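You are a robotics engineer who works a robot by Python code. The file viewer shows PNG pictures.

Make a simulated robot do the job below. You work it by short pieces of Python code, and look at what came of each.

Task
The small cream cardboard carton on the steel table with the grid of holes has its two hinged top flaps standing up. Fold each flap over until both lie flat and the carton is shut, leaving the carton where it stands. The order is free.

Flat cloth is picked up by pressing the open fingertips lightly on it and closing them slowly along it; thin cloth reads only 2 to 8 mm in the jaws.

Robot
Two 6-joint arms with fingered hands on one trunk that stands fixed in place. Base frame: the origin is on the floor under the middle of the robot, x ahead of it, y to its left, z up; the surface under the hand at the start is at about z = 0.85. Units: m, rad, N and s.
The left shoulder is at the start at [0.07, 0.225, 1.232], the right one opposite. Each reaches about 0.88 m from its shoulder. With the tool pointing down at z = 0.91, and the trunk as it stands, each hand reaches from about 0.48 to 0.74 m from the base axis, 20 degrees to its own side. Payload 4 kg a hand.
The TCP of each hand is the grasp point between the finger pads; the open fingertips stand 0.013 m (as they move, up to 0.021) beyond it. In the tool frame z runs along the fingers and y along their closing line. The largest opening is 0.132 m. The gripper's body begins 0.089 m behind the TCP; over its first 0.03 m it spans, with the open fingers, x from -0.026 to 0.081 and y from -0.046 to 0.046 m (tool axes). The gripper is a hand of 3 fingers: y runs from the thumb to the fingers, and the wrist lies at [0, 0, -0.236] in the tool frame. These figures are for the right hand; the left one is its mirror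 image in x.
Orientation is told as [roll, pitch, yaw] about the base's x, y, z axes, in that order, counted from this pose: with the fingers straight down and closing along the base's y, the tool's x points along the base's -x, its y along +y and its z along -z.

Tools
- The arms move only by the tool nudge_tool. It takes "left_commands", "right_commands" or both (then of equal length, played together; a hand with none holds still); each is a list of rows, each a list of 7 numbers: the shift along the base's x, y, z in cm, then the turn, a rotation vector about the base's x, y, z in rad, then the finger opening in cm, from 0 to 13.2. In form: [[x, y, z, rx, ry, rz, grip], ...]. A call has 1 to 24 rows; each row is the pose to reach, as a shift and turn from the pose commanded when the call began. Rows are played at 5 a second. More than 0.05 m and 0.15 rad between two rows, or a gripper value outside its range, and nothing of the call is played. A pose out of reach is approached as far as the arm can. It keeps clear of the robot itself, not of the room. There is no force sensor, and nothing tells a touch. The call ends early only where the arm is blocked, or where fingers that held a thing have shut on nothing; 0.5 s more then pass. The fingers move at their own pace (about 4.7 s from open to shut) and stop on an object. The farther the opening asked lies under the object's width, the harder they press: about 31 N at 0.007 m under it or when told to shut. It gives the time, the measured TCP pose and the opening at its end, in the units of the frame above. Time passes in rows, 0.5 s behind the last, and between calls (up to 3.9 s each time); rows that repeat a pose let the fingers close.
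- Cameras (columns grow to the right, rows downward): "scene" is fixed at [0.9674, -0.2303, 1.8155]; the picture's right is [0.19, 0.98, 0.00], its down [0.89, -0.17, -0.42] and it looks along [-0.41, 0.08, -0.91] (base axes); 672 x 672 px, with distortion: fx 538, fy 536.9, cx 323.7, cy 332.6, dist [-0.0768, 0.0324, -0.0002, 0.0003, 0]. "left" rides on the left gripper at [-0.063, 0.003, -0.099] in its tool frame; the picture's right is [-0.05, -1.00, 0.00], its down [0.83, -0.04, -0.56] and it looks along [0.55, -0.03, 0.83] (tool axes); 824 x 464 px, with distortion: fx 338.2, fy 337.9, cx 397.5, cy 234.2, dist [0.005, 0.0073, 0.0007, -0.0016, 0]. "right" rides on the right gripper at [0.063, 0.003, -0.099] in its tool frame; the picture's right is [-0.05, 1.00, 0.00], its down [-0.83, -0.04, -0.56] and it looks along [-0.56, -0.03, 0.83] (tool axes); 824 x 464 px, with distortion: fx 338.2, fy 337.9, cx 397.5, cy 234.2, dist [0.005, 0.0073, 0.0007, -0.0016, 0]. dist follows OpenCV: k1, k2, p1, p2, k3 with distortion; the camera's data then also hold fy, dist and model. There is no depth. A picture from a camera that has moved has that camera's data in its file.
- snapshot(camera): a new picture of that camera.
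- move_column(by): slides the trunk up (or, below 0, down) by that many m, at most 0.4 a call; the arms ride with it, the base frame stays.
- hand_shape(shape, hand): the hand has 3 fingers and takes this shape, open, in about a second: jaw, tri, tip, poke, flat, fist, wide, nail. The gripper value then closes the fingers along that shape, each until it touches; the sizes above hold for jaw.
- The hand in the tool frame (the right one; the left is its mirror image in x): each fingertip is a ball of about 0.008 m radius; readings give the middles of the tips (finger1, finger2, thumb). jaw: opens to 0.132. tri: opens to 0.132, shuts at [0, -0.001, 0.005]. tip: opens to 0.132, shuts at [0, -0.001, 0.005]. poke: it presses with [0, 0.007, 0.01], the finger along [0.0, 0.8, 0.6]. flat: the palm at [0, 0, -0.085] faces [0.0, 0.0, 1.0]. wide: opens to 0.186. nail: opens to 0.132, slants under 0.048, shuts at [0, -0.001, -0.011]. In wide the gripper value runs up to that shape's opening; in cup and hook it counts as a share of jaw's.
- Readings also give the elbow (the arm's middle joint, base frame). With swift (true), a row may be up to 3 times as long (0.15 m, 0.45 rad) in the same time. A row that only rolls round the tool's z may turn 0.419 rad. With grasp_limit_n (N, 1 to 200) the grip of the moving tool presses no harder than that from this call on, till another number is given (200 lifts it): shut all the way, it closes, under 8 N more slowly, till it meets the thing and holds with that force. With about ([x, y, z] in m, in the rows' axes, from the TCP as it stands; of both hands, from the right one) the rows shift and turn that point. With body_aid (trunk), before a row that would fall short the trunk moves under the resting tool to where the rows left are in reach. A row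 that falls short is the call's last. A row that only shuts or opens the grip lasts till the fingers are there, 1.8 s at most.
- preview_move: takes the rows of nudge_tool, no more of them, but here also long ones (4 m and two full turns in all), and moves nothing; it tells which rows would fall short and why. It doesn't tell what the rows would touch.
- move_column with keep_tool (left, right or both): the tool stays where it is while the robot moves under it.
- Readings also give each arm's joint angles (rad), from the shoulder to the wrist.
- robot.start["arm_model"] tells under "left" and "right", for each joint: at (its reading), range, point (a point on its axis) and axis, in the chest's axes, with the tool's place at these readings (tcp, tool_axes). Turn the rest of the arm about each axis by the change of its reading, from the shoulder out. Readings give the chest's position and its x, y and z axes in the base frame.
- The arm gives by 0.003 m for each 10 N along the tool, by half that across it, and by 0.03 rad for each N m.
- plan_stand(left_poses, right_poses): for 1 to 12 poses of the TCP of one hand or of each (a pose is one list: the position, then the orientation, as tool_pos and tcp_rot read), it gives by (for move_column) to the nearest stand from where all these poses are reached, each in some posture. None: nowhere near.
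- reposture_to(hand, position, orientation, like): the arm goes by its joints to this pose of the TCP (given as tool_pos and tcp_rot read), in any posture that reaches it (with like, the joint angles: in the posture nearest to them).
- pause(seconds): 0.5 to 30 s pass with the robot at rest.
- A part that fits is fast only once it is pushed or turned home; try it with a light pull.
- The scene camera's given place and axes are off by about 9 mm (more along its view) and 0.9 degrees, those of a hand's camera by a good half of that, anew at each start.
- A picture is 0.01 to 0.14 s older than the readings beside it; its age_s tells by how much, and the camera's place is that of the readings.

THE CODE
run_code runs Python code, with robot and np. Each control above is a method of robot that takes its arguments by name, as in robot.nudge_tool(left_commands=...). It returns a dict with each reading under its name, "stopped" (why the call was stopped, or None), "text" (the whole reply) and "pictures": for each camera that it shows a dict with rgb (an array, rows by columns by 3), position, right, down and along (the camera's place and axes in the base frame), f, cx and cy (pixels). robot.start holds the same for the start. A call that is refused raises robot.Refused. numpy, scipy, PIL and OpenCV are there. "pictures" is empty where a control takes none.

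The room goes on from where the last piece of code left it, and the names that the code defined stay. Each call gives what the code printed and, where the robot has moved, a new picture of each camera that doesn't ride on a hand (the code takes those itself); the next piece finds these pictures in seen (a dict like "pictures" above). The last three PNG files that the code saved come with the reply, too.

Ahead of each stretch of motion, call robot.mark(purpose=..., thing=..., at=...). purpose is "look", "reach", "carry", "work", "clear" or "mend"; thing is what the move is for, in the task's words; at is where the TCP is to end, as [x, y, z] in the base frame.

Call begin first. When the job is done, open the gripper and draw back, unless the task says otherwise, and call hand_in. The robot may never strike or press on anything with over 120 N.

Request:
begin()

```text
The code runs in /workdir/runs/start0.
time_s: 0.0
left_tool_pos: [0.6596, 0.2247, 1.0753]
left_tcp_rot: [-0.003, 0.001, -0.001]
left_width: 0.132
left_shape: jaw
left_fingertips: [[-0.0125, 0.074, 0.0048], [0.0124, 0.0737, 0.0048], [0.0003, -0.0752, 0.0041]]
left_joint angles: [2.3, 0.0, 0.0, 1.141, 0.002, -1.141, 1.567]
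left_elbow: [0.3295, 0.2261, 1.4235]
right_tool_pos: [0.6601, -0.2259, 1.1123]
right_tcp_rot: [0.0, 0.001, 0.0]
right_width: 0.1319
right_shape: jaw
right_fingertips: [[0.012, 0.0742, 0.005], [-0.0126, 0.0746, 0.0051], [-0.0003, -0.0742, 0.0035]]
right_joint angles: [2.339, 0.0, 0.0, 1.094, 0.0, -1.227, -1.571]
right_elbow: [0.323, -0.2229, 1.4313]
trunk travel left (down, up): [-0.765, 0.075]
chest position: [0.0251, -0.0009, 1.2315]
chest axes: [[0.9998, 0.0, -0.0193], [0.0, 1.0, 0.0], [0.0193, 0.0, 0.9998]]
at 0 s; pictures: scene
```

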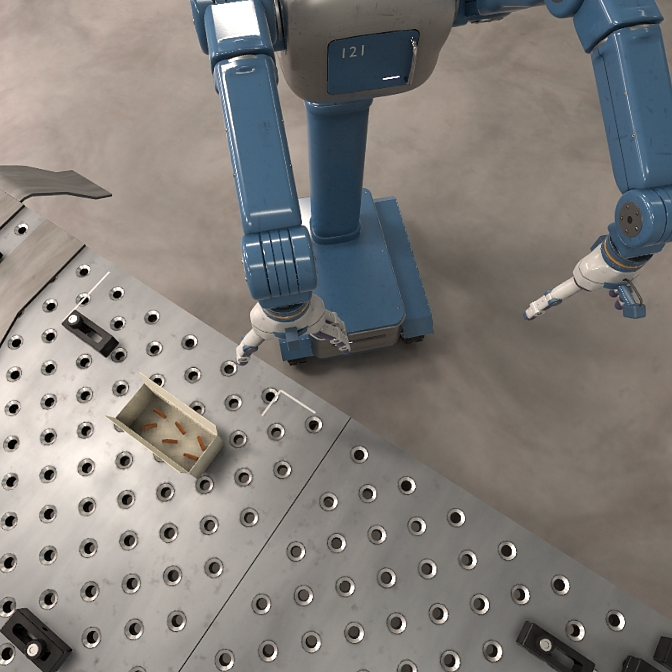

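```python
from PIL import Image
import cv2
print(robot.start.keys())
print(robot.start['arm_model'])
P={}
for c in ['scene','right','left']:
    r=robot.snapshot(camera=c); P[c]=r['pictures'][c]
    print(c,{k:v for k,v in P[c].items() if k!='rgb'})
Image.fromarray(P['scene']['rgb']).crop((85,355,245,495)).resize((1120,980),Image.BICUBIC).save('a.png')
Image.fromarray(P['right']['rgb']).save('b.png')
Image.fromarray(P['left']['rgb']).save('c.png')
```

```text
dict_keys(['stopped', 'text', 'time_s', 'left_tool_pos', 'left_tcp_rot', 'left_width', 'left_shape', 'left_fingertips', 'left_joint angles', 'left_elbow', 'right_tool_pos', 'right_tcp_rot', 'right_width', 'right_shape', 'right_fingertips', 'right_joint angles', 'right_elbow', 'trunk travel left (down, up)', 'chest position', 'chest axes', 'pictures', 'arm_model'])
{'left': {'at': [2.30052, 0.0007, 0.0, 1.14092, 0.0014, -1.14057, 1.56783], 'range': [[-1.15192, 2.96706], [-0.40143, 2.56563], [0.0, 0.0], [0.03491, 2.51327], [-2.86234, 2.86234], [-2.00713, 2.00713], [-3.00197, 3.00197]], 'point': [[0.0462, 0.155, 0.0013], [0.0462, 0.225, 0.0013], [0.117, 0.2251, 0.0672], [0.3028, 0.2252, 0.199], [0.4082, 0.2253, 0.188], [0.6077, 0.2253, 0.1055], [0.6098, 0.2252, 0.0506]], 'axis': [[0.0, -1.0, 0.0], [-0.681, 0.0, 0.7323], [0.0, 0.0, 0.0], [-0.0005, 1.0, -0.0005], [-0.9242, -0.0003, 0.3818], [0.0011, -1.0, 0.0018], [-0.0383, 0.0018, 0.9993]], 'slides': [False, False, False, False, False, False, False], 'tcp': [0.6167, 0.2249, -0.1306], 'tool_axes': [[-0.9993, 0.0019, -0.0384], [0.0019, 1.0, -0.0017], [0.0383, -0.0018, -0.9993]]}, 'right': {'at': [2.33804, -0.00017, 0.0, 1.09345, -0.00017, -1.22627, -1.57027], 'range': [[-1.15192, 2.96706], [-0.40143, 2.56563], [0.0, 0.0], [0.03491, 2.51327], [-2.86234, 2.86234], [-2.00713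, 2.00713], [-3.00197, 3.00197]], 'point': [[0.0462, -0.155, 0.0013], [0.0462, -0.225, 0.0013], [0.1145, -0.225, 0.0698], [0.2952, -0.2249, 0.2085], [0.4011, -0.2249, 0.2064], [0.6069, -0.2249, 0.1412], [0.609, -0.2249, 0.0863]], 'axis': [[0.0, -1.0, 0.0], [0.708, 0.0, -0.7062], [0.0, 0.0, 0.0], [-0.0002, 1.0, -0.0001], [0.9533, 0.0001, -0.302], [0.0002, -1.0, 0.0002], [0.0377, -0.0002, -0.9993]], 'slides': [False, False, False, False, False, False, False], 'tcp': [0.6158, -0.225, -0.0949], 'tool_axes': [[-0.9993, 0.0004, -0.0377], [0.0004, 1.0, -0.0002], [0.0377, -0.0002, -0.9993]]}}
scene {'position': array([ 0.9674, -0.2303,  1.8155]), 'right': array([0.1888, 0.982 , 0.    ]), 'down': array([ 0.8915, -0.1714, -0.4193]), 'along': array([-0.4117,  0.0791, -0.9079]), 'f': 538.0, 'cx': 323.7, 'cy': 332.6, 'fy': 536.9, 'dist': array([-0.0768,  0.0324, -0.0002,  0.0003,  0.    ]), 'model': 'radial', 'age_s': 0.035}
right {'position': array([ 0.5962, -0.2214,  1.2101]), 'right': array([5.270e-02, 9.986e-01, 2.000e-04]), 'down': array([ 0.8313, -0.044 ,  0.5541]), 'along': array([ 0.5534, -0.0291, -0.8324]), 'f': 338.2, 'cx': 397.5, 'cy': 234.2, 'fy': 337.9, 'dist': array([ 0.005 ,  0.0073,  0.0007, -0.0016,  0.    ]), 'model': 'radial', 'age_s': 0.037}
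left {'position': array([0.7232, 0.2284, 1.1767]), 'right': array([ 0.0511, -0.9986,  0.002 ]), 'down': array([-0.8305, -0.0414,  0.5554]), 'along': array([-0.5546, -0.03  , -0.8316]), 'f': 338.2, 'cx': 397.5, 'cy': 234.2, 'fy': 337.9, 'dist': array([ 0.005 ,  0.0073,  0.0007, -0.0016,  0.    ]), 'model': 'radial', 'age_s': 0.056}
at 0 s; pictures: a.png, b.png, c.png
```

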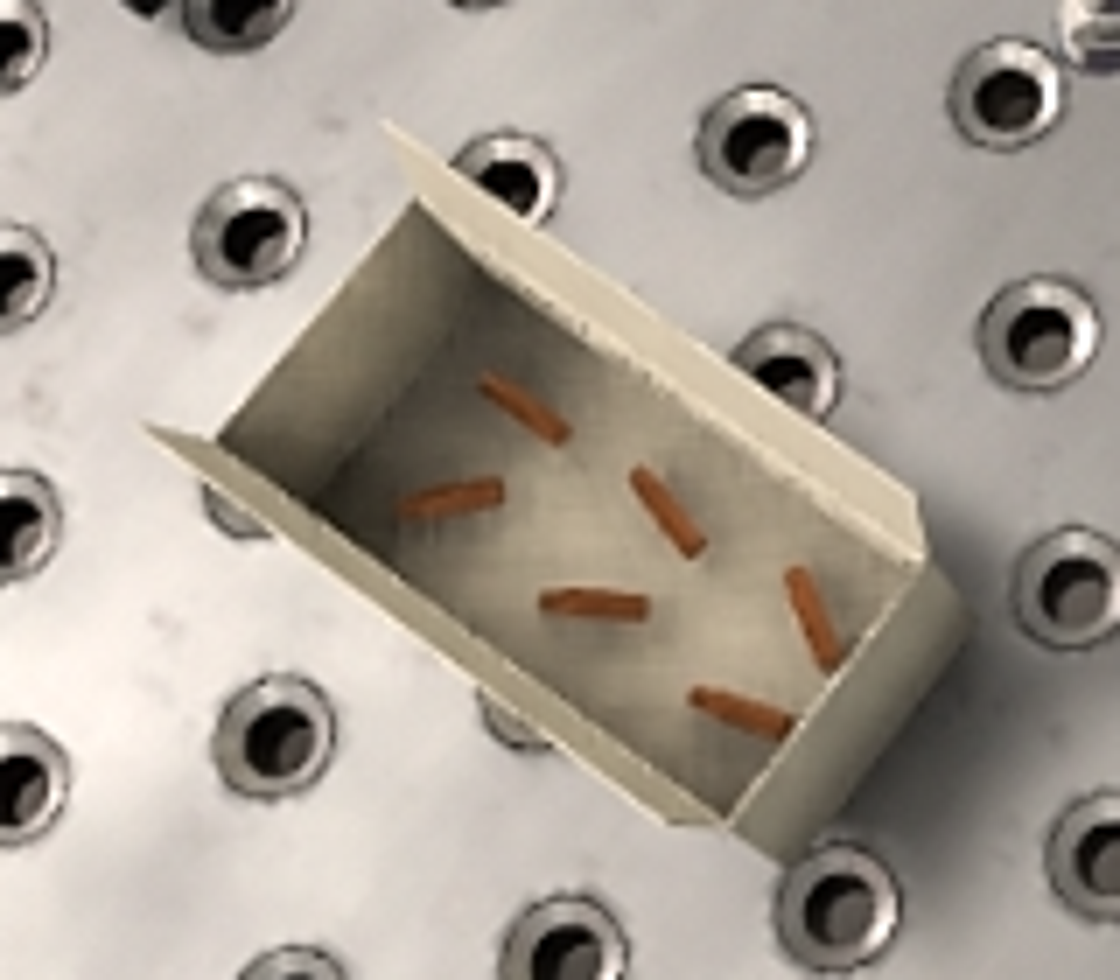

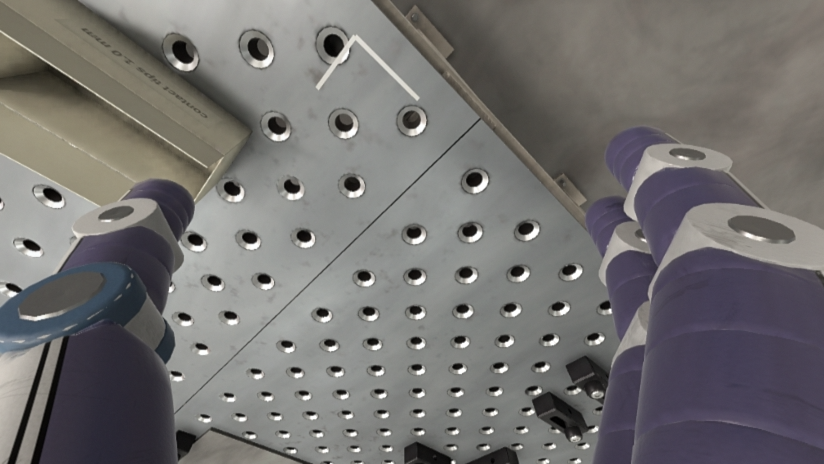

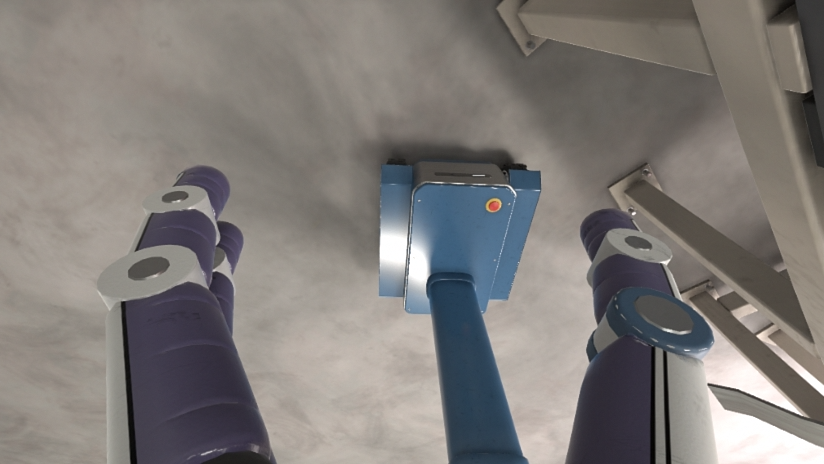

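```python
def ray(p,u,v):
    K=np.array([[p['f'],0,p['cx']],[0,p.get('fy',p['f']),p['cy']],[0,0,1]])
    n=cv2.undistortPoints(np.array([[[u,v]]],float),K,np.array(p['dist'],float))[0,0]
    d=n[0]*np.array(p['right'])+n[1]*np.array(p['down'])+np.array(p['along'])
    return np.array(p['position']),d/np.linalg.norm(d)
def onz(p,u,v,z):
    o,d=ray(p,u,v); return o+d*(z-o[2])/d[2]
def proj(p,X):
    X=np.atleast_2d(X)-np.array(p['position'])
    R=np.array([p['right'],p['down'],p['along']])
    Y=X@R.T
    K=np.array([[p['f'],0,p['cx']],[0,p.get('fy',p['f']),p['cy']],[0,0,1]])
    return cv2.projectPoints(Y.astype(float),np.zeros(3),np.zeros(3),K,np.array(p['dist'],float))[0][:,0]
def tri(obs):
    A=np.zeros((3,3));b=np.zeros(3);rs=[]
    for p,u,v in obs:
        o,d=ray(p,u,v);M=np.eye(3)-np.outer(d,d);A+=M;b+=M@o;rs.append((o,M))
    X=np.linalg.solve(A,b)
    return X,[float(np.linalg.norm(M@(X-o))) for o,M in rs]
np.set_printoptions(precision=4,suppress=True)
def sc(x,y): return (85+(x+.5)/7-.5,355+(y+.5)/7-.5)
S=P['scene'];R=P['right']
print('bottom corner',tri([(S,*sc(975,625)),(R,252,131)]))
print('white L corner',tri([(S,279,391),(R,355,37)]))
print('white L end',tri([(S,315,413),(R,418,98)]))
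print('white L end',tri([(S,262.5,414.5),(R,318,88)]))
print('seam',tri([(S,351,417),(R,480,120)]))
print('hole',tri([(S,359,454),(R,475,181)]))
print('hole',tri([(S,406.5,485),(R,527,230)]))
print('hole',tri([(S,239,438.5),(R,276,126)]))
Image.fromarray(R['rgb']).crop((0,0,280,230)).resize((1120,920),Image.BICUBIC).save('a.png')
```

```text
bottom corner (array([ 0.7045, -0.3775,  0.8349]), [0.010576831475934753, 0.010576831475934738])
white L corner (array([ 0.619 , -0.259 ,  0.8142]), [0.006460688366238069, 0.0064606883662379575])
white L end (array([ 0.6786, -0.1974,  0.8172]), [0.0056166655573592515, 0.005616665557359264])
white L end (array([ 0.6633, -0.2989,  0.8309]), [0.009165828439915591, 0.009165828439915527])
seam (array([ 0.7028, -0.1308,  0.8265]), [0.004188058716948528, 0.004188058716948487])
hole (array([ 0.775 , -0.1316,  0.8306]), [0.004349146977207464, 0.004349146977207442])
hole (array([ 0.847 , -0.0598,  0.8355]), [0.0034449749607021276, 0.0034449749607021844])
hole (array([ 0.7001, -0.3493,  0.8351]), [0.010971155871798251, 0.010971155871798442])
at 0 s; pictures: a.png
```

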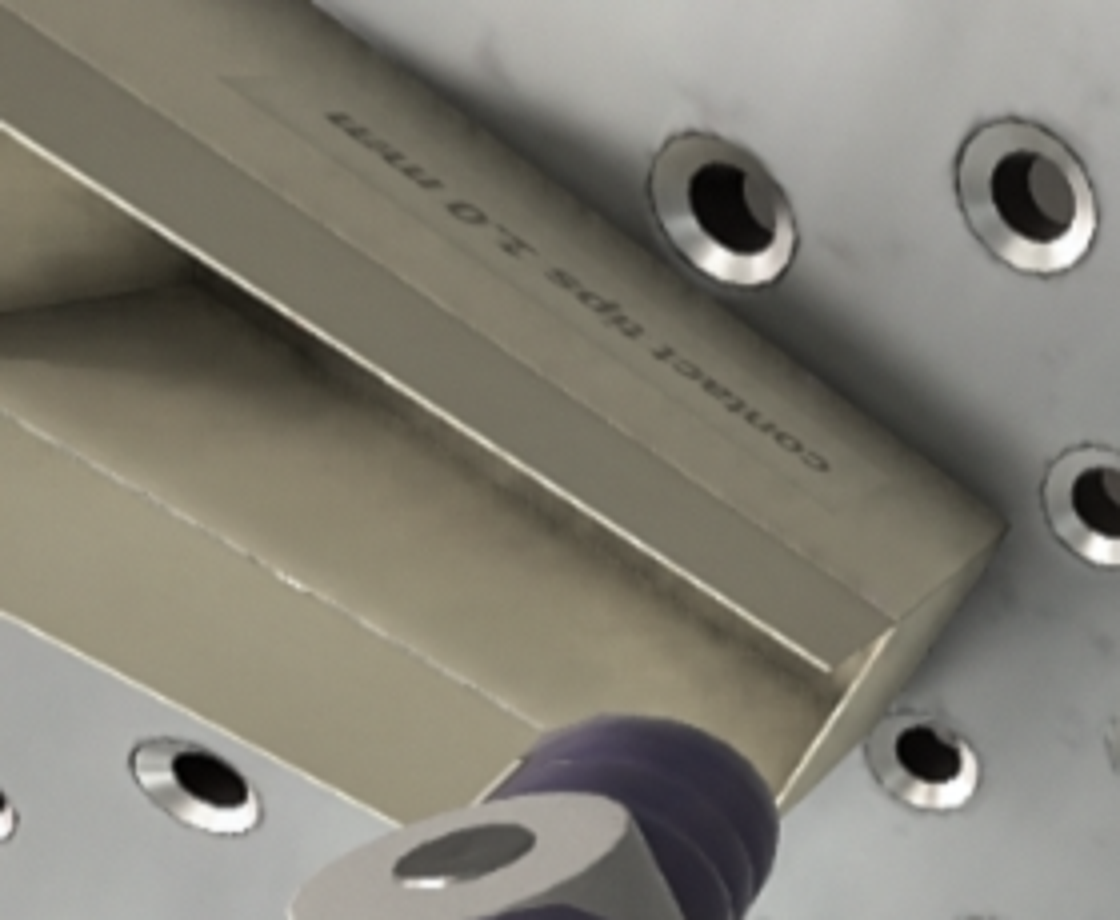

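```python
sh=[(83,270),(117,293),(152,317),(190,342),(229,368),(270,396),(314,424),(359,454),(406.5,485),(456,517),(507,550),(560,584),(614,620),
(50,305),(117,323),(154,348),(193,374),(234,402),(276,432),(367,493),(416,526),(466,559),(520,594),(576,631),
(49,335),(119,354),(157,381),(239,438.5),(282,469),(329,501),(377,534),(427,568),(481,604),
(16,342),(49,367),(84,361),(121,388),(244,477),(337,543),(387,577),(439,614),(493,652),
(14,374),(48,401),(84,394),(249,517),(296,551),(345,587),(396,624),(450,662),
(13,408),(48,436),(85,429),(123,460),(205,485),(303,595),(354,634),
(12,443),(47,474),(86,467),(125,499),(165,492),(209,525),(261,603),(311,642),
(10,481),(48,514),(87,507),(129,540),(169,532),(214,567),(268,651),
(9,520),(48,555),(88,547),(131,583),(173,575),(178,621),(226,660),(8,562),(48,598),(89,591),(134,629),(91,637)]
rh=[(181,51),(257,49),(276,126),(343,123),(411,120),(230,189),(291,188),(352,185),(475,181),(48,195),(249,239),(303,238),(414,233),(470,231),(527,230),(29,247),(214,282),(262,281),(364,278),(414,276),(466,274),(518,272),(570,271),(183,318),(229,317),(322,314),(368,312),(414,312),(463,311),(511,310),(559,308),(200,348),(286,345),(329,344),(372,343),(415,342),(460,341),(505,341),(550,340),(596,339)]
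shw=np.array([onz(S,u,v,.85)[:2] for u,v in sh]); rhw=np.array([onz(R,u,v,.85)[:2] for u,v in rh])
import matplotlib; matplotlib.use('Agg')
import matplotlib.pyplot as plt
plt.figure(figsize=(10,10));plt.plot(shw[:,1],-shw[:,0],'o');plt.plot(rhw[:,1],-rhw[:,0],'rx');plt.axis('equal');plt.grid();plt.savefig('a.png')
Image.fromarray(S['rgb']).crop((220,280,380,400)).resize((1120,840),Image.BICUBIC).save('b.png')
Image.fromarray(S['rgb']).crop((505,220,665,340)).resize((1120,840),Image.BICUBIC).save('c.png')
```

```text
Traceback (most recent call last):
  File "code3", line 13, in <module>
    import matplotlib; matplotlib.use('Agg')
    ^^^^^^^^^^^^^^^^^
ModuleNotFoundError: No module named 'matplotlib'
at 0 s; pictures: none, as the robot has not moved
```

```python
im=np.full((1000,1200,3),255,np.uint8)
def pp(w): return (int((w[1]+.8)*1000),int((w[0]-.3)*1000))
for i,w in enumerate(shw): cv2.circle(im,pp(w),5,(0,0,255),-1); cv2.putText(im,str(i),pp(w),0,.4,(0,0,0))
for w in rhw: cv2.circle(im,pp(w),4,(255,0,0),-1)
Image.fromarray(im).save('a.png')
Image.fromarray(S['rgb']).crop((220,280,380,400)).resize((1120,840),Image.BICUBIC).save('b.png')
Image.fromarray(S['rgb']).crop((505,220,665,340)).resize((1120,840),Image.BICUBIC).save('c.png')
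```

```text
at 0 s; pictures: a.png, b.png, c.png
```

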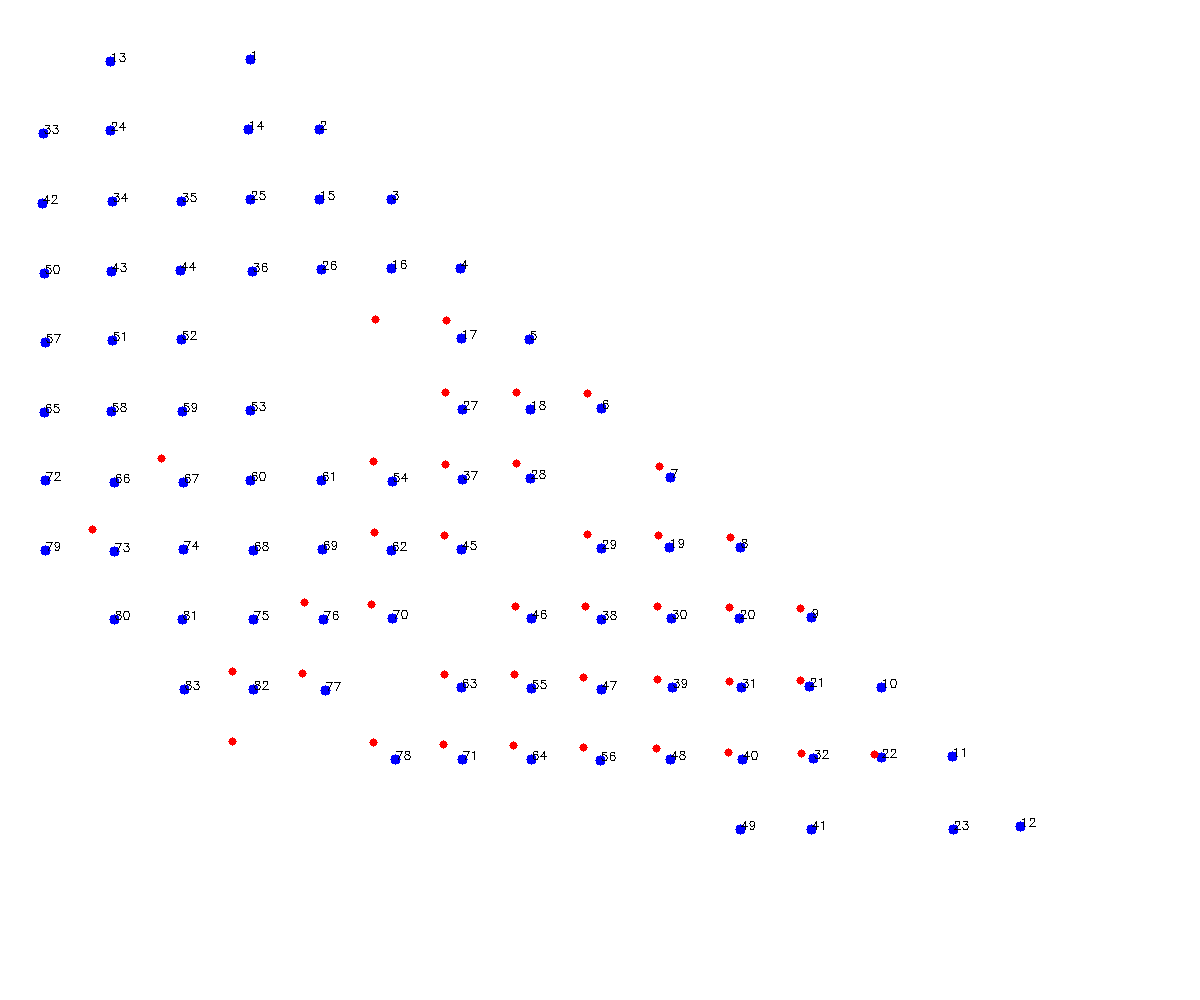

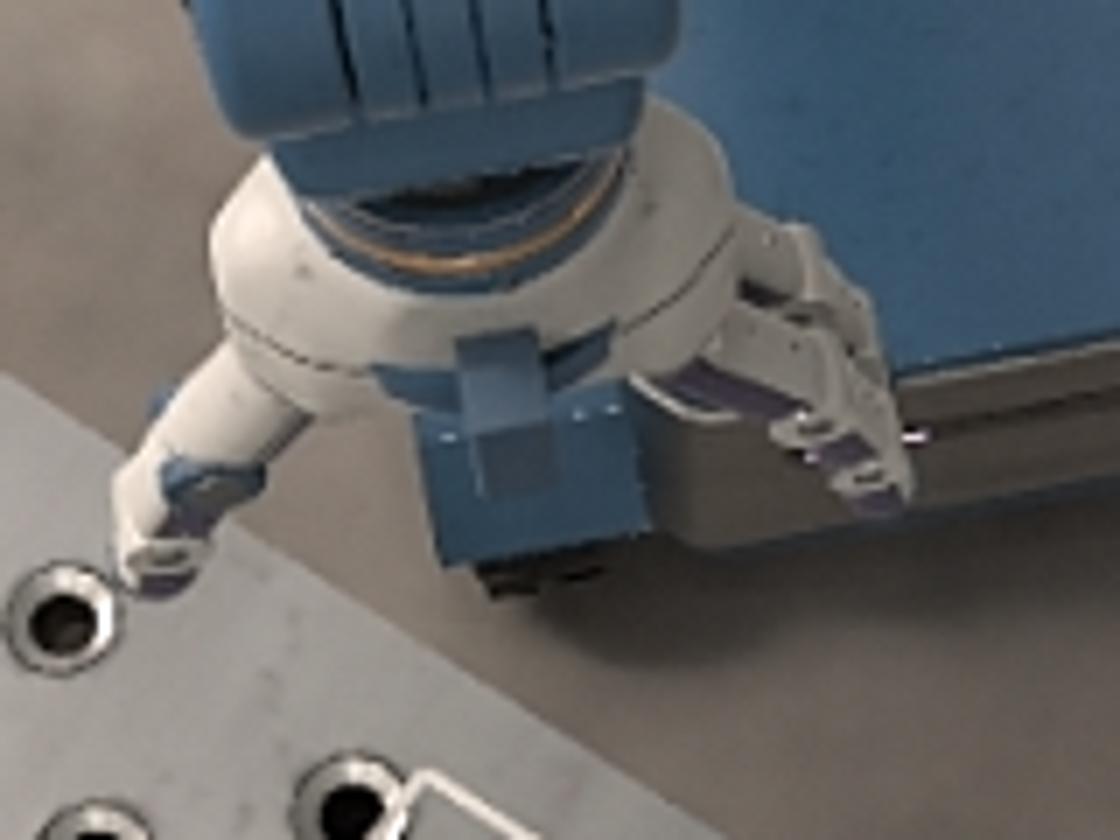

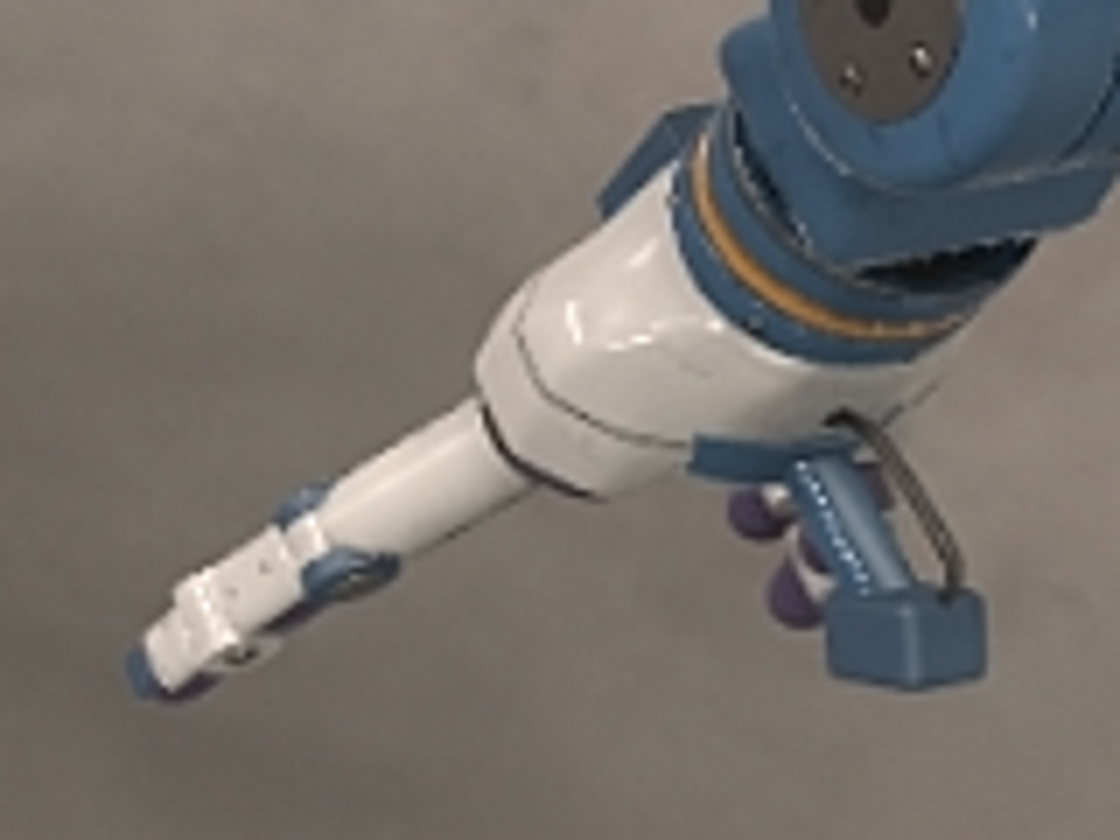

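```python
from scipy.spatial.transform import Rotation as Rot
from scipy.optimize import least_squares
R0=np.diag([-1.,1,-1])
def toolR(rpy): return Rot.from_euler('xyz',rpy).as_matrix()@R0
st=robot.start
def tips(st,h): return np.array(st[h+'_tool_pos'])+np.array(st[h+'_fingertips'])@toolR(st[h+'_tcp_rot']).T
tr,tl=tips(st,'right'),tips(st,'left')
z1=lambda x,y:(220+(x+.5)/7-.5,280+(y+.5)/7-.5)
z2=lambda x,y:(505+(x+.5)/7-.5,220+(y+.5)/7-.5)
tipobs=[(tr[2],z1(158,560)),(tr[1],z1(870,481)),(tl[2],z2(182,666)),(tl[1],z2(763,506)),(tl[0],z2(804,592))]
for X,uv in tipobs: print(proj(S,X),uv)
print(proj(R,tr))
def adj(p,e):
    q=dict(p);M=Rot.from_rotvec(e[3:]).as_matrix()
    q['position']=np.array(p['position'])+e[:3]
    for k in ['right','down','along']: q[k]=M@np.array(p[k])
    return q
o=shw[27]
si=np.round((shw-o)/.07); ri=np.round((rhw-o+[.015,.015])/.07)
def grid(g,idx):
    c,s=np.cos(g[3]),np.sin(g[3])
    xy=g[:2]+g[4]*idx@np.array([[c,s],[-s,c]])
    return np.c_[xy,np.full(len(xy),g[2])]
def res(x):
    s=adj(S,x[:6]);r=adj(R,x[6:12]);g=x[12:]
    out=[(proj(s,grid(g,si))-np.array(sh)).ravel()/.8,(proj(r,grid(g,ri))-np.array(rh)).ravel()/.8]
    out+=[(proj(s,X)[0]-uv)/1.0 for X,uv in tipobs]
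    out+=[x[:3]/.007,x[3:6]/.011,x[6:9]/.003,x[9:12]/.006,[(g[2]-.85)/.01]]
    return np.concatenate(out)
f=least_squares(res,np.r_[np.zeros(12),o,.85,0,.07],loss='soft_l1')
print(f.x,np.sqrt(np.mean(f.fun**2)));print(np.sqrt(np.diag(np.linalg.inv(f.jac.T@f.jac))))
print(f.fun[-23:])
eS,eR=f.x[:6],f.x[6:12];G=f.x[12:]
S2,R2=adj(S,eS),adj(R,eR)
rz=lambda x,y:((x+.5)/4-.5,(y+.5)/4-.5)
print('bottom near corner',tri([(S2,*sc(975,625)),(R2,*rz(1008,525))]))
print('top near corner',tri([(S2,*sc(927,561)),(R2,*rz(895,622))]))
print('flap near corner',tri([(S2,*sc(913,493)),(R2,*rz(831,670))]))
im=R['rgb'].copy()
for uv in proj(R2,tr): cv2.circle(im,tuple(int(round(a)) for a in uv),22,(255,0,0),1)
Image.fromarray(im).resize((1648,928),Image.BICUBIC).save('a.png')
```

```text
[[234.6546 356.8953]] (242.14285714285714, 359.57142857142856)
[[339.0134 347.0371]] (343.8571428571429, 348.2857142857143)
[[525.0844 314.8068]] (530.5714285714286, 314.7142857142857)
[[608.3531 293.222 ]] (613.5714285714286, 291.8571428571429)
[[614.756 306.647]] (619.4285714285714, 304.1428571428571)
[[615.4317 183.4204]
 [596.1915 243.6298]
 [187.9667 236.2327]]
[-0.0086 -0.002   0.0093 -0.0126 -0.0085 -0.0067  0.0139  0.0026 -0.003
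 -0.0076 -0.006   0.0045  0.7069 -0.3521  0.8539 -0.004   0.0703] 0.733429966707062
[0.0022 0.0026 0.0029 0.0025 0.0025 0.0031 0.0028 0.0015 0.0041 0.0015
 0.0026 0.0033 0.0023 0.0019 0.0066 0.0031 0.0006]
[-0.239   0.078   1.4801  0.436  -0.3718 -0.5942 -0.2899 -0.3396  0.331
  0.7938 -1.2307 -0.2884  1.3245 -1.1418 -0.7766 -0.6104  4.6298  0.8651
 -1.002  -1.267  -1.0072  0.7427  0.3873]
bottom near corner (array([ 0.7114, -0.3793,  0.8529]), [0.0001870814946316136, 0.0001870814946316847])
top near corner (array([ 0.7113, -0.3784,  0.923 ]), [0.00011030305247009144, 0.00011030305247011132])
flap near corner (array([ 0.7058, -0.3726,  0.9624]), [0.0009520746964060498, 0.0009520746964059394])
at 0 s; pictures: a.png
```

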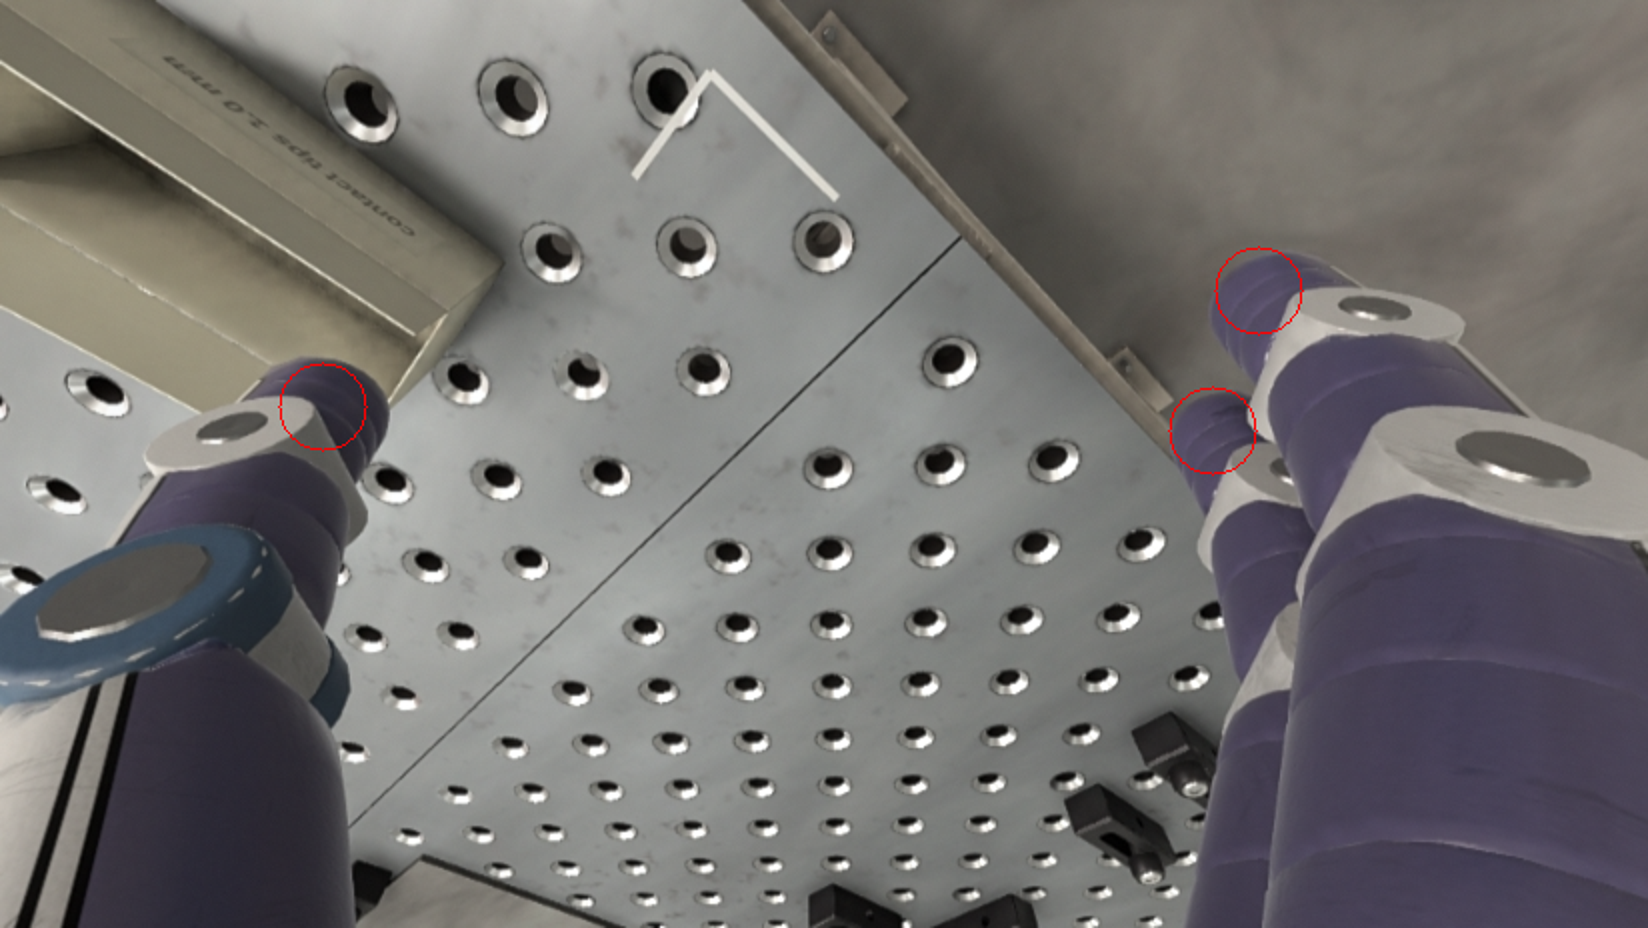

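```python
rt=[(tr[0],(631,151)),(tr[1],(608,219)),(tr[2],(164,207))]
def res(x):
    s=adj(S,x[:6]);r=adj(R,x[6:12]);g=x[12:]
    out=[(proj(s,grid(g,si))-np.array(sh)).ravel()/.8,(proj(r,grid(g,ri))-np.array(rh)).ravel()/.8]
    out+=[(proj(s,X)[0]-uv)/1.0 for X,uv in tipobs]
    out+=[(proj(r,X)[0]-uv)/4.0 for X,uv in rt]
    out+=[x[:3]/.007,x[3:6]/.011,x[6:9]/.006,x[9:12]/.008,[(g[2]-.85)/.01,(g[4]-.07071)/.0005]]
    return np.concatenate(out)
f=least_squares(res,f.x,loss='soft_l1')
print(f.x);print(np.sqrt(np.diag(np.linalg.inv(f.jac.T@f.jac))))
eS,eR=f.x[:6],f.x[6:12];G=f.x[12:]
S2,R2=adj(S,eS),adj(R,eR)
# box: cx,cy,yaw(of across axis n, pointing away from robot),L,W,H,F,a_near,a_far (outward lean)
def boxpt(b,e,s,lv):
    n=np.array([np.cos(b[2]),np.sin(b[2]),0]);l=np.array([-n[1],n[0],0])
    p=np.array([b[0],b[1],G[2]])+e*l*b[3]/2+s*n*b[4]/2
    if lv>=1:p=p+[0,0,b[5]]
    if lv==2:
        a=b[7] if s<0 else b[8]
        p=p+b[6]*(s*n*np.sin(a)+np.array([0,0,np.cos(a)]))
    return p
ob=[(S2,(1,-1,0),sc(975,625)),(S2,(1,-1,1),sc(927,561)),(S2,(1,-1,2),sc(913,493)),(S2,(-1,-1,1),sc(415,198)),(S2,(-1,-1,2),sc(382,120)),
(S2,(-1,1,1),sc(215,440)),(S2,(-1,1,2),sc(143,424)),(S2,(1,1,2),sc(667,826)),(S2,(1,1,1),sc(730,826)),(S2,(1,1,0),sc(790,872)),
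(R2,(1,-1,0),rz(1008,525)),(R2,(1,-1,1),rz(895,622)),(R2,(1,-1,2),rz(831,670)),(R2,(-1,1,0),rz(200,280))]
fb=least_squares(lambda b:np.concatenate([proj(p,boxpt(b,*k))[0]-uv for p,k,uv in ob]),[.68,-.47,-.8,.16,.085,.07,.042,.2,.2])
B=fb.x;print(B,np.degrees(B[[2,7,8]]));print(fb.fun)
```

```text
[-0.0084 -0.0018  0.0104 -0.0133 -0.0087 -0.0065  0.0128  0.0021 -0.0041
 -0.0076 -0.0064  0.0048  0.7063 -0.3531  0.8516 -0.0038  0.0705]
[0.0022 0.0025 0.0022 0.0023 0.0024 0.0029 0.0008 0.0008 0.0011 0.0015
 0.0025 0.0031 0.0011 0.0011 0.0021 0.0029 0.0003]
[ 0.6786 -0.4657 -0.7891  0.1676  0.0771  0.0696  0.0391  0.198   0.1894] [-45.212   11.3435  10.8505]
[ 0.5628 -0.1297  0.0618  0.1327  0.4428  0.6254  0.3919  0.1861  1.0548
  0.6871  0.1181  0.2    -0.8237 -0.0421  0.0851 -0.4481 -0.2172 -0.2
  0.6311 -0.183   0.5382  0.3146  0.0153  0.3307 -0.8741 -0.5651 -0.5564
  0.0995]
at 0 s; pictures: none, as the robot has not moved
```

```python
n=np.array([np.cos(B[2]),np.sin(B[2]),0]);l=np.array([-n[1],n[0],0]);Z=np.array([0,0,1.])
C=np.array([B[0],B[1],G[2]+B[5]]);print(C)
def ori(ln,ll):
    # tool z leans toward +n by ln and toward +l by ll (deg)
    base=Rot.from_euler('z',B[2]+np.pi/2)
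    return Rot.from_rotvec(-l*np.radians(ln))*Rot.from_rotvec(n*np.radians(ll))*base
p0=np.array(st['right_tool_pos']);r0=Rot.from_euler('xyz',st['right_tcp_rot'])
def row(p,r,g,p0,r0): return [*((p-p0)*100),*(r*r0.inv()).as_rotvec(),g]
for ln,ll in [(0,0),(3,3),(5,5),(8,4),(0,15),(0,20),(3,15),(5,10),(5,15)]:
    r=ori(ln,ll)
    out=robot.preview_move(right_commands=[row(C+Z*.08,r,13.2,p0,r0),row(C+Z*.033,r,13.2,p0,r0),row(C+Z*.008,r,13.2,p0,r0)])
    print(ln,ll,(r.as_matrix()@R0)[:,2],out['text'][:500]);print()
```

```text
[ 0.6786 -0.4657  0.9212]
0 0 [ 0.  0. -1.] right hand would fall short: row 1, 2, 3 (row 1: the arm is stretched; short by 0.023 m and 0.07 rad; no clear posture reaches the last pose from here; it does with the tool turned by [-0.367, -0.367, 0.0] rad about the base axes; with body_aid the robot looks for a place from which the rows are in reach)
right fingertips at the last pose, as now bent (base frame): [[0.616, -0.421, 0.925], [0.633, -0.404, 0.925], [0.73, -0.518, 0.926]]

3 3 [ 0.074  -0.0002 -0.9973] every row is in reach
right fingertips at the last pose, as now bent (base frame): [[0.617, -0.421, 0.92], [0.634, -0.404, 0.922], [0.73, -0.518, 0.93]]

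5 5 [ 0.123  -0.0002 -0.9924] every row is in reach
right fingertips at the last pose, as now bent (base frame): [[0.617, -0.421, 0.917], [0.634, -0.404, 0.919], [0.73, -0.518, 0.932]]

8 4 [ 0.1473 -0.0494 -0.9879] every row is in reach
right fingertips at the last pose, as now bent (base frame): [[0.618, -0.421, 0.914], [0.634, -0.404, 0.915], [0.73, -0.518, 0.936]]

0 15 [ 0.1837  0.1823 -0.9659] every row is in reach
right fingertips at the last pose, as now bent (base frame): [[0.618, -0.419, 0.922], [0.634, -0.403, 0.928], [0.73, -0.517, 0.926]]

0 20 [ 0.2427  0.2409 -0.9397] every row is in reach
right fingertips at the last pose, as now bent (base frame): [[0.618, -0.419, 0.921], [0.634, -0.403, 0.929], [0.731, -0.517, 0.926]]

3 15 [ 0.2193  0.1465 -0.9646] every row is in reach
right fingertips at the last pose, as now bent (base frame): [[0.618, -0.42, 0.918], [0.634, -0.403, 0.924], [0.731, -0.517, 0.93]]

5 10 [ 0.1837  0.0614 -0.9811] every row is in reach
right fingertips at the last pose, as now bent (base frame): [[0.618, -0.421, 0.916], [0.634, -0.404, 0.921], [0.73, -0.518, 0.932]]

5 15 [ 0.243   0.1226 -0.9623] every row is in reach
right fingertips at the last pose, as now bent (base frame): [[0.618, -0.42, 0.915], [0.634, -0.403, 0.922], [0.731, -0.517, 0.932]]
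at 0 s; pictures: scene
```

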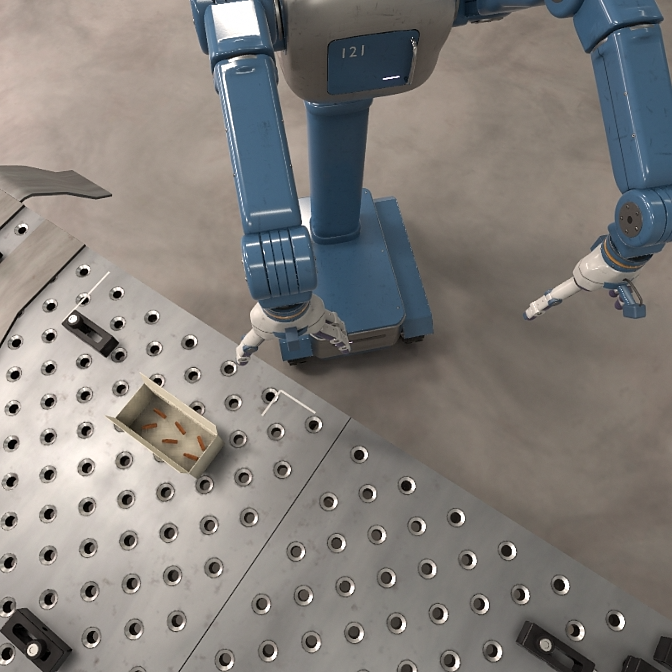

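```python
from scipy.spatial.transform import Slerp
rW=ori(5,4);CW=C-l*.015
pH=CW+Z*.075
N=11;rows=[]
sl=Slerp([0,1],Rot.concatenate([r0,rW]))
ctrl=np.array([pH[0],pH[1]+.02,1.08])
for i in range(1,N+1):
    t=i/N;s=t*t*(3-2*t)
    p=(1-s)**2*p0+2*s*(1-s)*ctrl+s*s*pH
    rows.append(row(p,sl(s),13.2-1.6*s,p0,r0))
print(np.linalg.norm(np.diff(np.array(rows)[:,:3],axis=0),axis=1))
pv=robot.preview_move(right_commands=rows)['text'];print(pv)
if 'every row' in pv:
    robot.mark(purpose='reach',thing='carton flaps',at=pH.tolist())
    o1=robot.nudge_tool(right_commands=rows);print(o1['text'])
    pc=pH.copy()
    R1=robot.snapshot(camera='right')['pictures']['right']
    Image.fromarray(R1['rgb']).resize((1648,928),Image.BICUBIC).save('a.png')
```

```text
[2.8314 3.9291 4.3678 4.2524 3.7548 3.072  2.3727 1.7337 1.1105 0.4016]
every row is in reach
right fingertips at the last pose, as now bent (base frame): [[0.607, -0.432, 0.984], [0.623, -0.415, 0.986], [0.719, -0.528, 0.999]]
time_s: 3.4
left_tool_pos: [0.6595, 0.2243, 1.0753]
left_tcp_rot: [-0.003, 0.002, -0.001]
left_width: 0.132
left_shape: jaw
left_fingertips: [[-0.0125, 0.074, 0.0048], [0.0124, 0.0737, 0.0048], [0.0003, -0.0752, 0.0041]]
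left_joint angles: [2.297, 0.0, 0.0, 1.133, 0.002, -1.147, 1.567]
left_elbow: [0.3308, 0.2247, 1.4242]
right_tool_pos: [0.6665, -0.475, 0.996]
right_tcp_rot: [-0.08, -0.069, 0.792]
right_width: 0.1158
right_shape: jaw
right_fingertips: [[0.0123, 0.0656, 0.0049], [-0.0123, 0.0663, 0.0048], [-0.0004, -0.0669, 0.0035]]
right_joint angles: [2.089, 0.475, 0.0, 0.908, -0.215, -1.023, -2.691]
right_elbow: [0.3347, -0.3729, 1.3479]
right joints allow a turn about the tool's z of: [5.585, -0.175]
trunk travel left (down, up): [-0.765, 0.075]
chest position: [0.0241, 0.0001, 1.2315]
chest axes: [[0.9998, 0.0, -0.0192], [0.0, 1.0, 0.0], [0.0192, 0.0, 0.9998]]
at 3 s; pictures: scene, a.png
```

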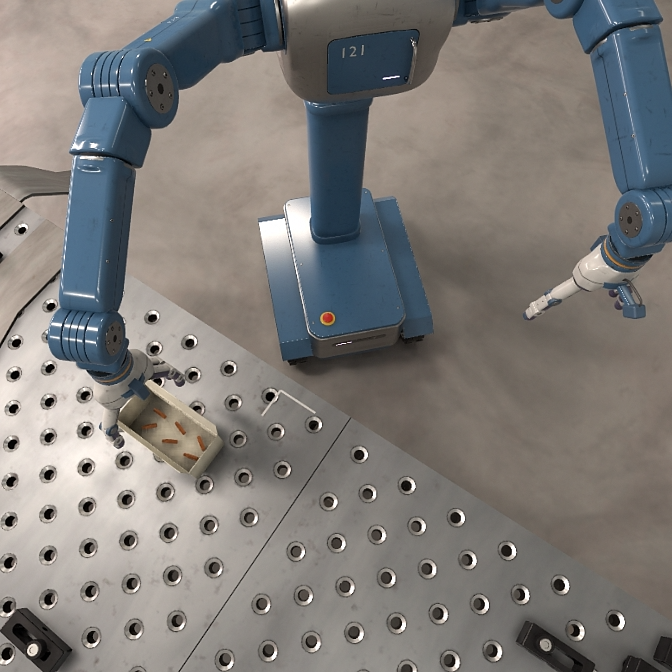

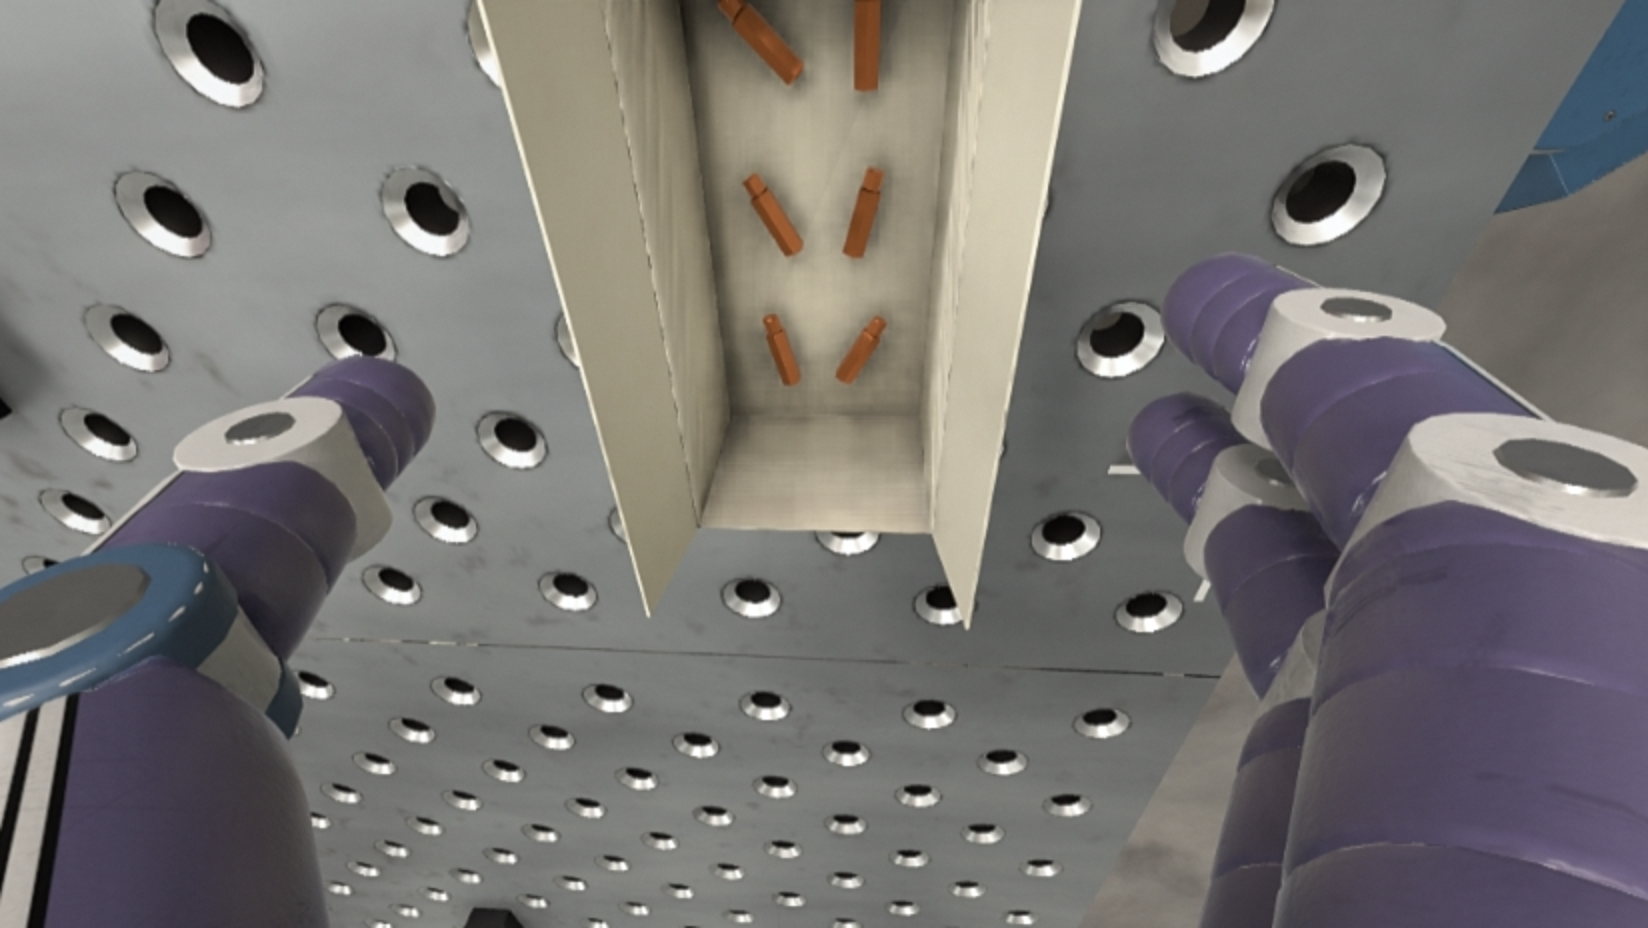

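```python
def cM(p): return np.array([p['right'],p['down'],p['along']]).T
def adjH(p,e=None):
    e=eR if e is None else e
    T=cM(p)@cM(R).T
    return adj(p,np.r_[T@e[:3],T@e[3:]])
h=lambda x,y:((x+.5)/2-.5,(y+.5)/2-.5)
r1h=[h(*a) for a in [(163,214),(425,211),(1329,194),(128,337),(1121,339),(99,434),(512,440),(76,511),(446,519),(1066,535),(392,585),(567,591),(751,597),(1149,611),(456,690),(607,698),(765,705),(930,714),(1102,723),(412,730),(552,737),(696,745),(846,753),(1002,762)]]
w=np.array([onz(adjH(R1),u,v,G[2])[:2] for u,v in r1h]);q=(w-G[:2])/G[4];r1i=np.round(q);print(np.abs(q-r1i).max(0)*70,(q-r1i).mean(0)*70)
def boxpt(b,e,s,lv,z0=None):
    n=np.array([np.cos(b[2]),np.sin(b[2]),0]);l=np.array([-n[1],n[0],0])
    p=np.array([b[0],b[1],G[2] if z0 is None else z0])+e*l*b[3]/2+s*n*b[4]/2
    if lv>=1:p=p+[0,0,b[5]]
    if lv==2:
        a=b[7] if s<0 else b[8]
        p=p+b[6]*(s*n*np.sin(a)+np.array([0,0,np.cos(a)]))-e*l*b[9]
    return p
ob1=[((1,1,2),h(649,617)),((1,-1,2),h(967,629)),((1,1,1),h(699,527)),((1,-1,1),h(932,534))]
ed1=[((1,2),h(480,0)),((1,2),h(563,310)),((-1,2),h(1079,0)),((-1,2),h(1027,300)),((1,1),h(604,0)),((1,1),h(660,320)),((-1,1),h(988,0))]
def edist(p,A,Bp,uv):
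    o,d=ray(p,*uv);nn=np.cross(A-o,Bp-o);nn/=np.linalg.norm(nn);return [nn@d*p['f']]
def res(x):
    s=adj(S,x[:6]);r=adj(R,x[6:12]);g=x[12:17];b=x[17:27];r1=adj(adjH(R1,x[6:12]),x[27:33]);r=adj(r,x[33:39])
    out=[(proj(s,grid(g,si))-np.array(sh)).ravel()/.8,(proj(r,grid(g,ri))-np.array(rh)).ravel()/.8,(proj(r1,grid(g,r1i))-np.array(r1h)).ravel()/.8]
    out+=[(proj(s,X)[0]-uv)/1.0 for X,uv in tipobs]
    out+=[(proj(r,X)[0]-uv)/4.0 for X,uv in rt]
    out+=[x[:3]/.007,x[3:6]/.011,x[6:9]/.006,x[9:12]/.008,[(g[2]-.85)/.01,(g[4]-.07071)/.0005],x[27:30]/.0007,x[30:33]/.002,x[33:36]/.0007,x[36:39]/.002]
    out+=[(proj(s if p is S2 else r,boxpt(b,*k,g[2]))[0]-uv)/.7 for p,k,uv in ob]
    out+=[(proj(r1,boxpt(b,*k,g[2]))[0]-uv)/.7 for k,uv in ob1]
    out+=[edist(r1,boxpt(b,1,*k,g[2]),boxpt(b,-1,*k,g[2]),uv) for k,uv in ed1]
    return np.concatenate(out)
f2=least_squares(res,np.r_[f.x,B[:9],0,np.zeros(12)],loss='soft_l1')
print(f2.x);print(np.sqrt(np.diag(np.linalg.inv(f2.jac.T@f2.jac))));print(f2.fun[-15:])
```

```text
[4.9918 1.2113] [ 2.8888 -0.1059]
[-0.0085 -0.0002  0.0106 -0.0142 -0.0092 -0.0048  0.0126  0.0024 -0.0042
 -0.0069 -0.0061  0.0055  0.707  -0.353   0.8517 -0.0021  0.0705  0.6792
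 -0.4655 -0.7874  0.1673  0.0773  0.0699  0.0389  0.1979  0.1938 -0.0007
 -0.0003  0.0001 -0.0003  0.      0.0008 -0.0006  0.0003 -0.0002  0.0002
 -0.0009 -0.0009  0.001 ]
[0.002  0.0022 0.0018 0.002  0.0022 0.0024 0.001  0.001  0.0012 0.0018
 0.002  0.0029 0.0008 0.0009 0.0016 0.0024 0.0002 0.001  0.001  0.003
 0.0008 0.0005 0.0006 0.0006 0.0112 0.0139 0.0005 0.0007 0.0006 0.0006
 0.0016 0.0018 0.0017 0.0007 0.0007 0.0006 0.0017 0.0018 0.0017]
[-0.2295 -0.0003  0.3037  0.1993 -0.1413  0.2138 -1.0425 -0.4235  0.4457
 -0.7942 -0.093   0.5967  0.4511 -0.6406 -0.3889]
at 3 s; pictures: none, as the robot has not moved
```

```python
x=f2.x;eS,eR,G,B=x[:6],x[6:12],x[12:17],x[17:27];S3=adj(S,eS)
C=np.array([B[0],B[1],G[2]+B[5]]);CW=C-l*.015+n*.001
rc=rW
path=[(.068,11.6),(.053,11.6),(.039,11.2),(.032,10.7)]
ws=np.linspace(10.15,2.0,16)
for w in ws: path.append((np.interp(w,[2.0,3.0,4.0,5.5,11],[.024,.0275,.0295,.031,.031]),w))
rows=[];
for i,(hh,w) in enumerate(path):
    s=min(1,(i+1)/6);rr=ori(5-1.2*s,4-1.2*s)
    rows.append(row(CW+Z*hh,rr,w,pc,rc))
pv=robot.preview_move(right_commands=rows)['text'];print(pv)
def brief(o): print({k:v for k,v in o.items() if k.startswith('right') or k in('stopped','time_s')}); t=tips(o,'right')-C; print('tips n,l,z',np.c_[t@n,t@l,t[:,2]])
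def look():
    global Rn,Sn
    Rn=robot.snapshot(camera='right')['pictures']['right'];Sn=robot.snapshot(camera='scene')['pictures']['scene']
    Image.fromarray(Rn['rgb']).resize((1648,928),Image.BICUBIC).save('a.png')
    Image.fromarray(Sn['rgb']).crop((85,355,245,495)).resize((1120,980),Image.BICUBIC).save('b.png')
if 'every row' in pv:
    robot.mark(purpose='work',thing='carton flaps',at=(CW+Z*hh).tolist())
    o2=robot.nudge_tool(right_commands=rows,grasp_limit_n=10);brief(o2)
    pc=CW+Z*hh;rc=rr
    look()
```

```text
every row is in reach
right fingertips at the last pose, as now bent (base frame): [[0.613, -0.438, 0.936], [0.63, -0.421, 0.937], [0.715, -0.523, 0.947]]
{'stopped': None, 'time_s': 10.1, 'right_tool_pos': [0.668, -0.4767, 0.9467], 'right_tcp_rot': [-0.056, -0.053, 0.79], 'right_width': 0.0231, 'right_shape': 'jaw', 'right_fingertips': [[0.0115, 0.0195, 0.0043], [-0.0123, 0.0193, 0.0063], [0.0001, -0.0188, 0.0036]], 'right_joint angles': [1.948, 0.463, 0.0, 0.813, -0.148, -1.014, -2.726], 'right_elbow': [0.3491, -0.3694, 1.311], "right joints allow a turn about the tool's z of": [5.76, -0.175]}
tips n,l,z [[-0.0191 -0.0272  0.0191]
 [-0.019  -0.0033  0.0184]
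 [ 0.019  -0.0157  0.0226]]
at 10 s; pictures: scene, a.png, b.png
```

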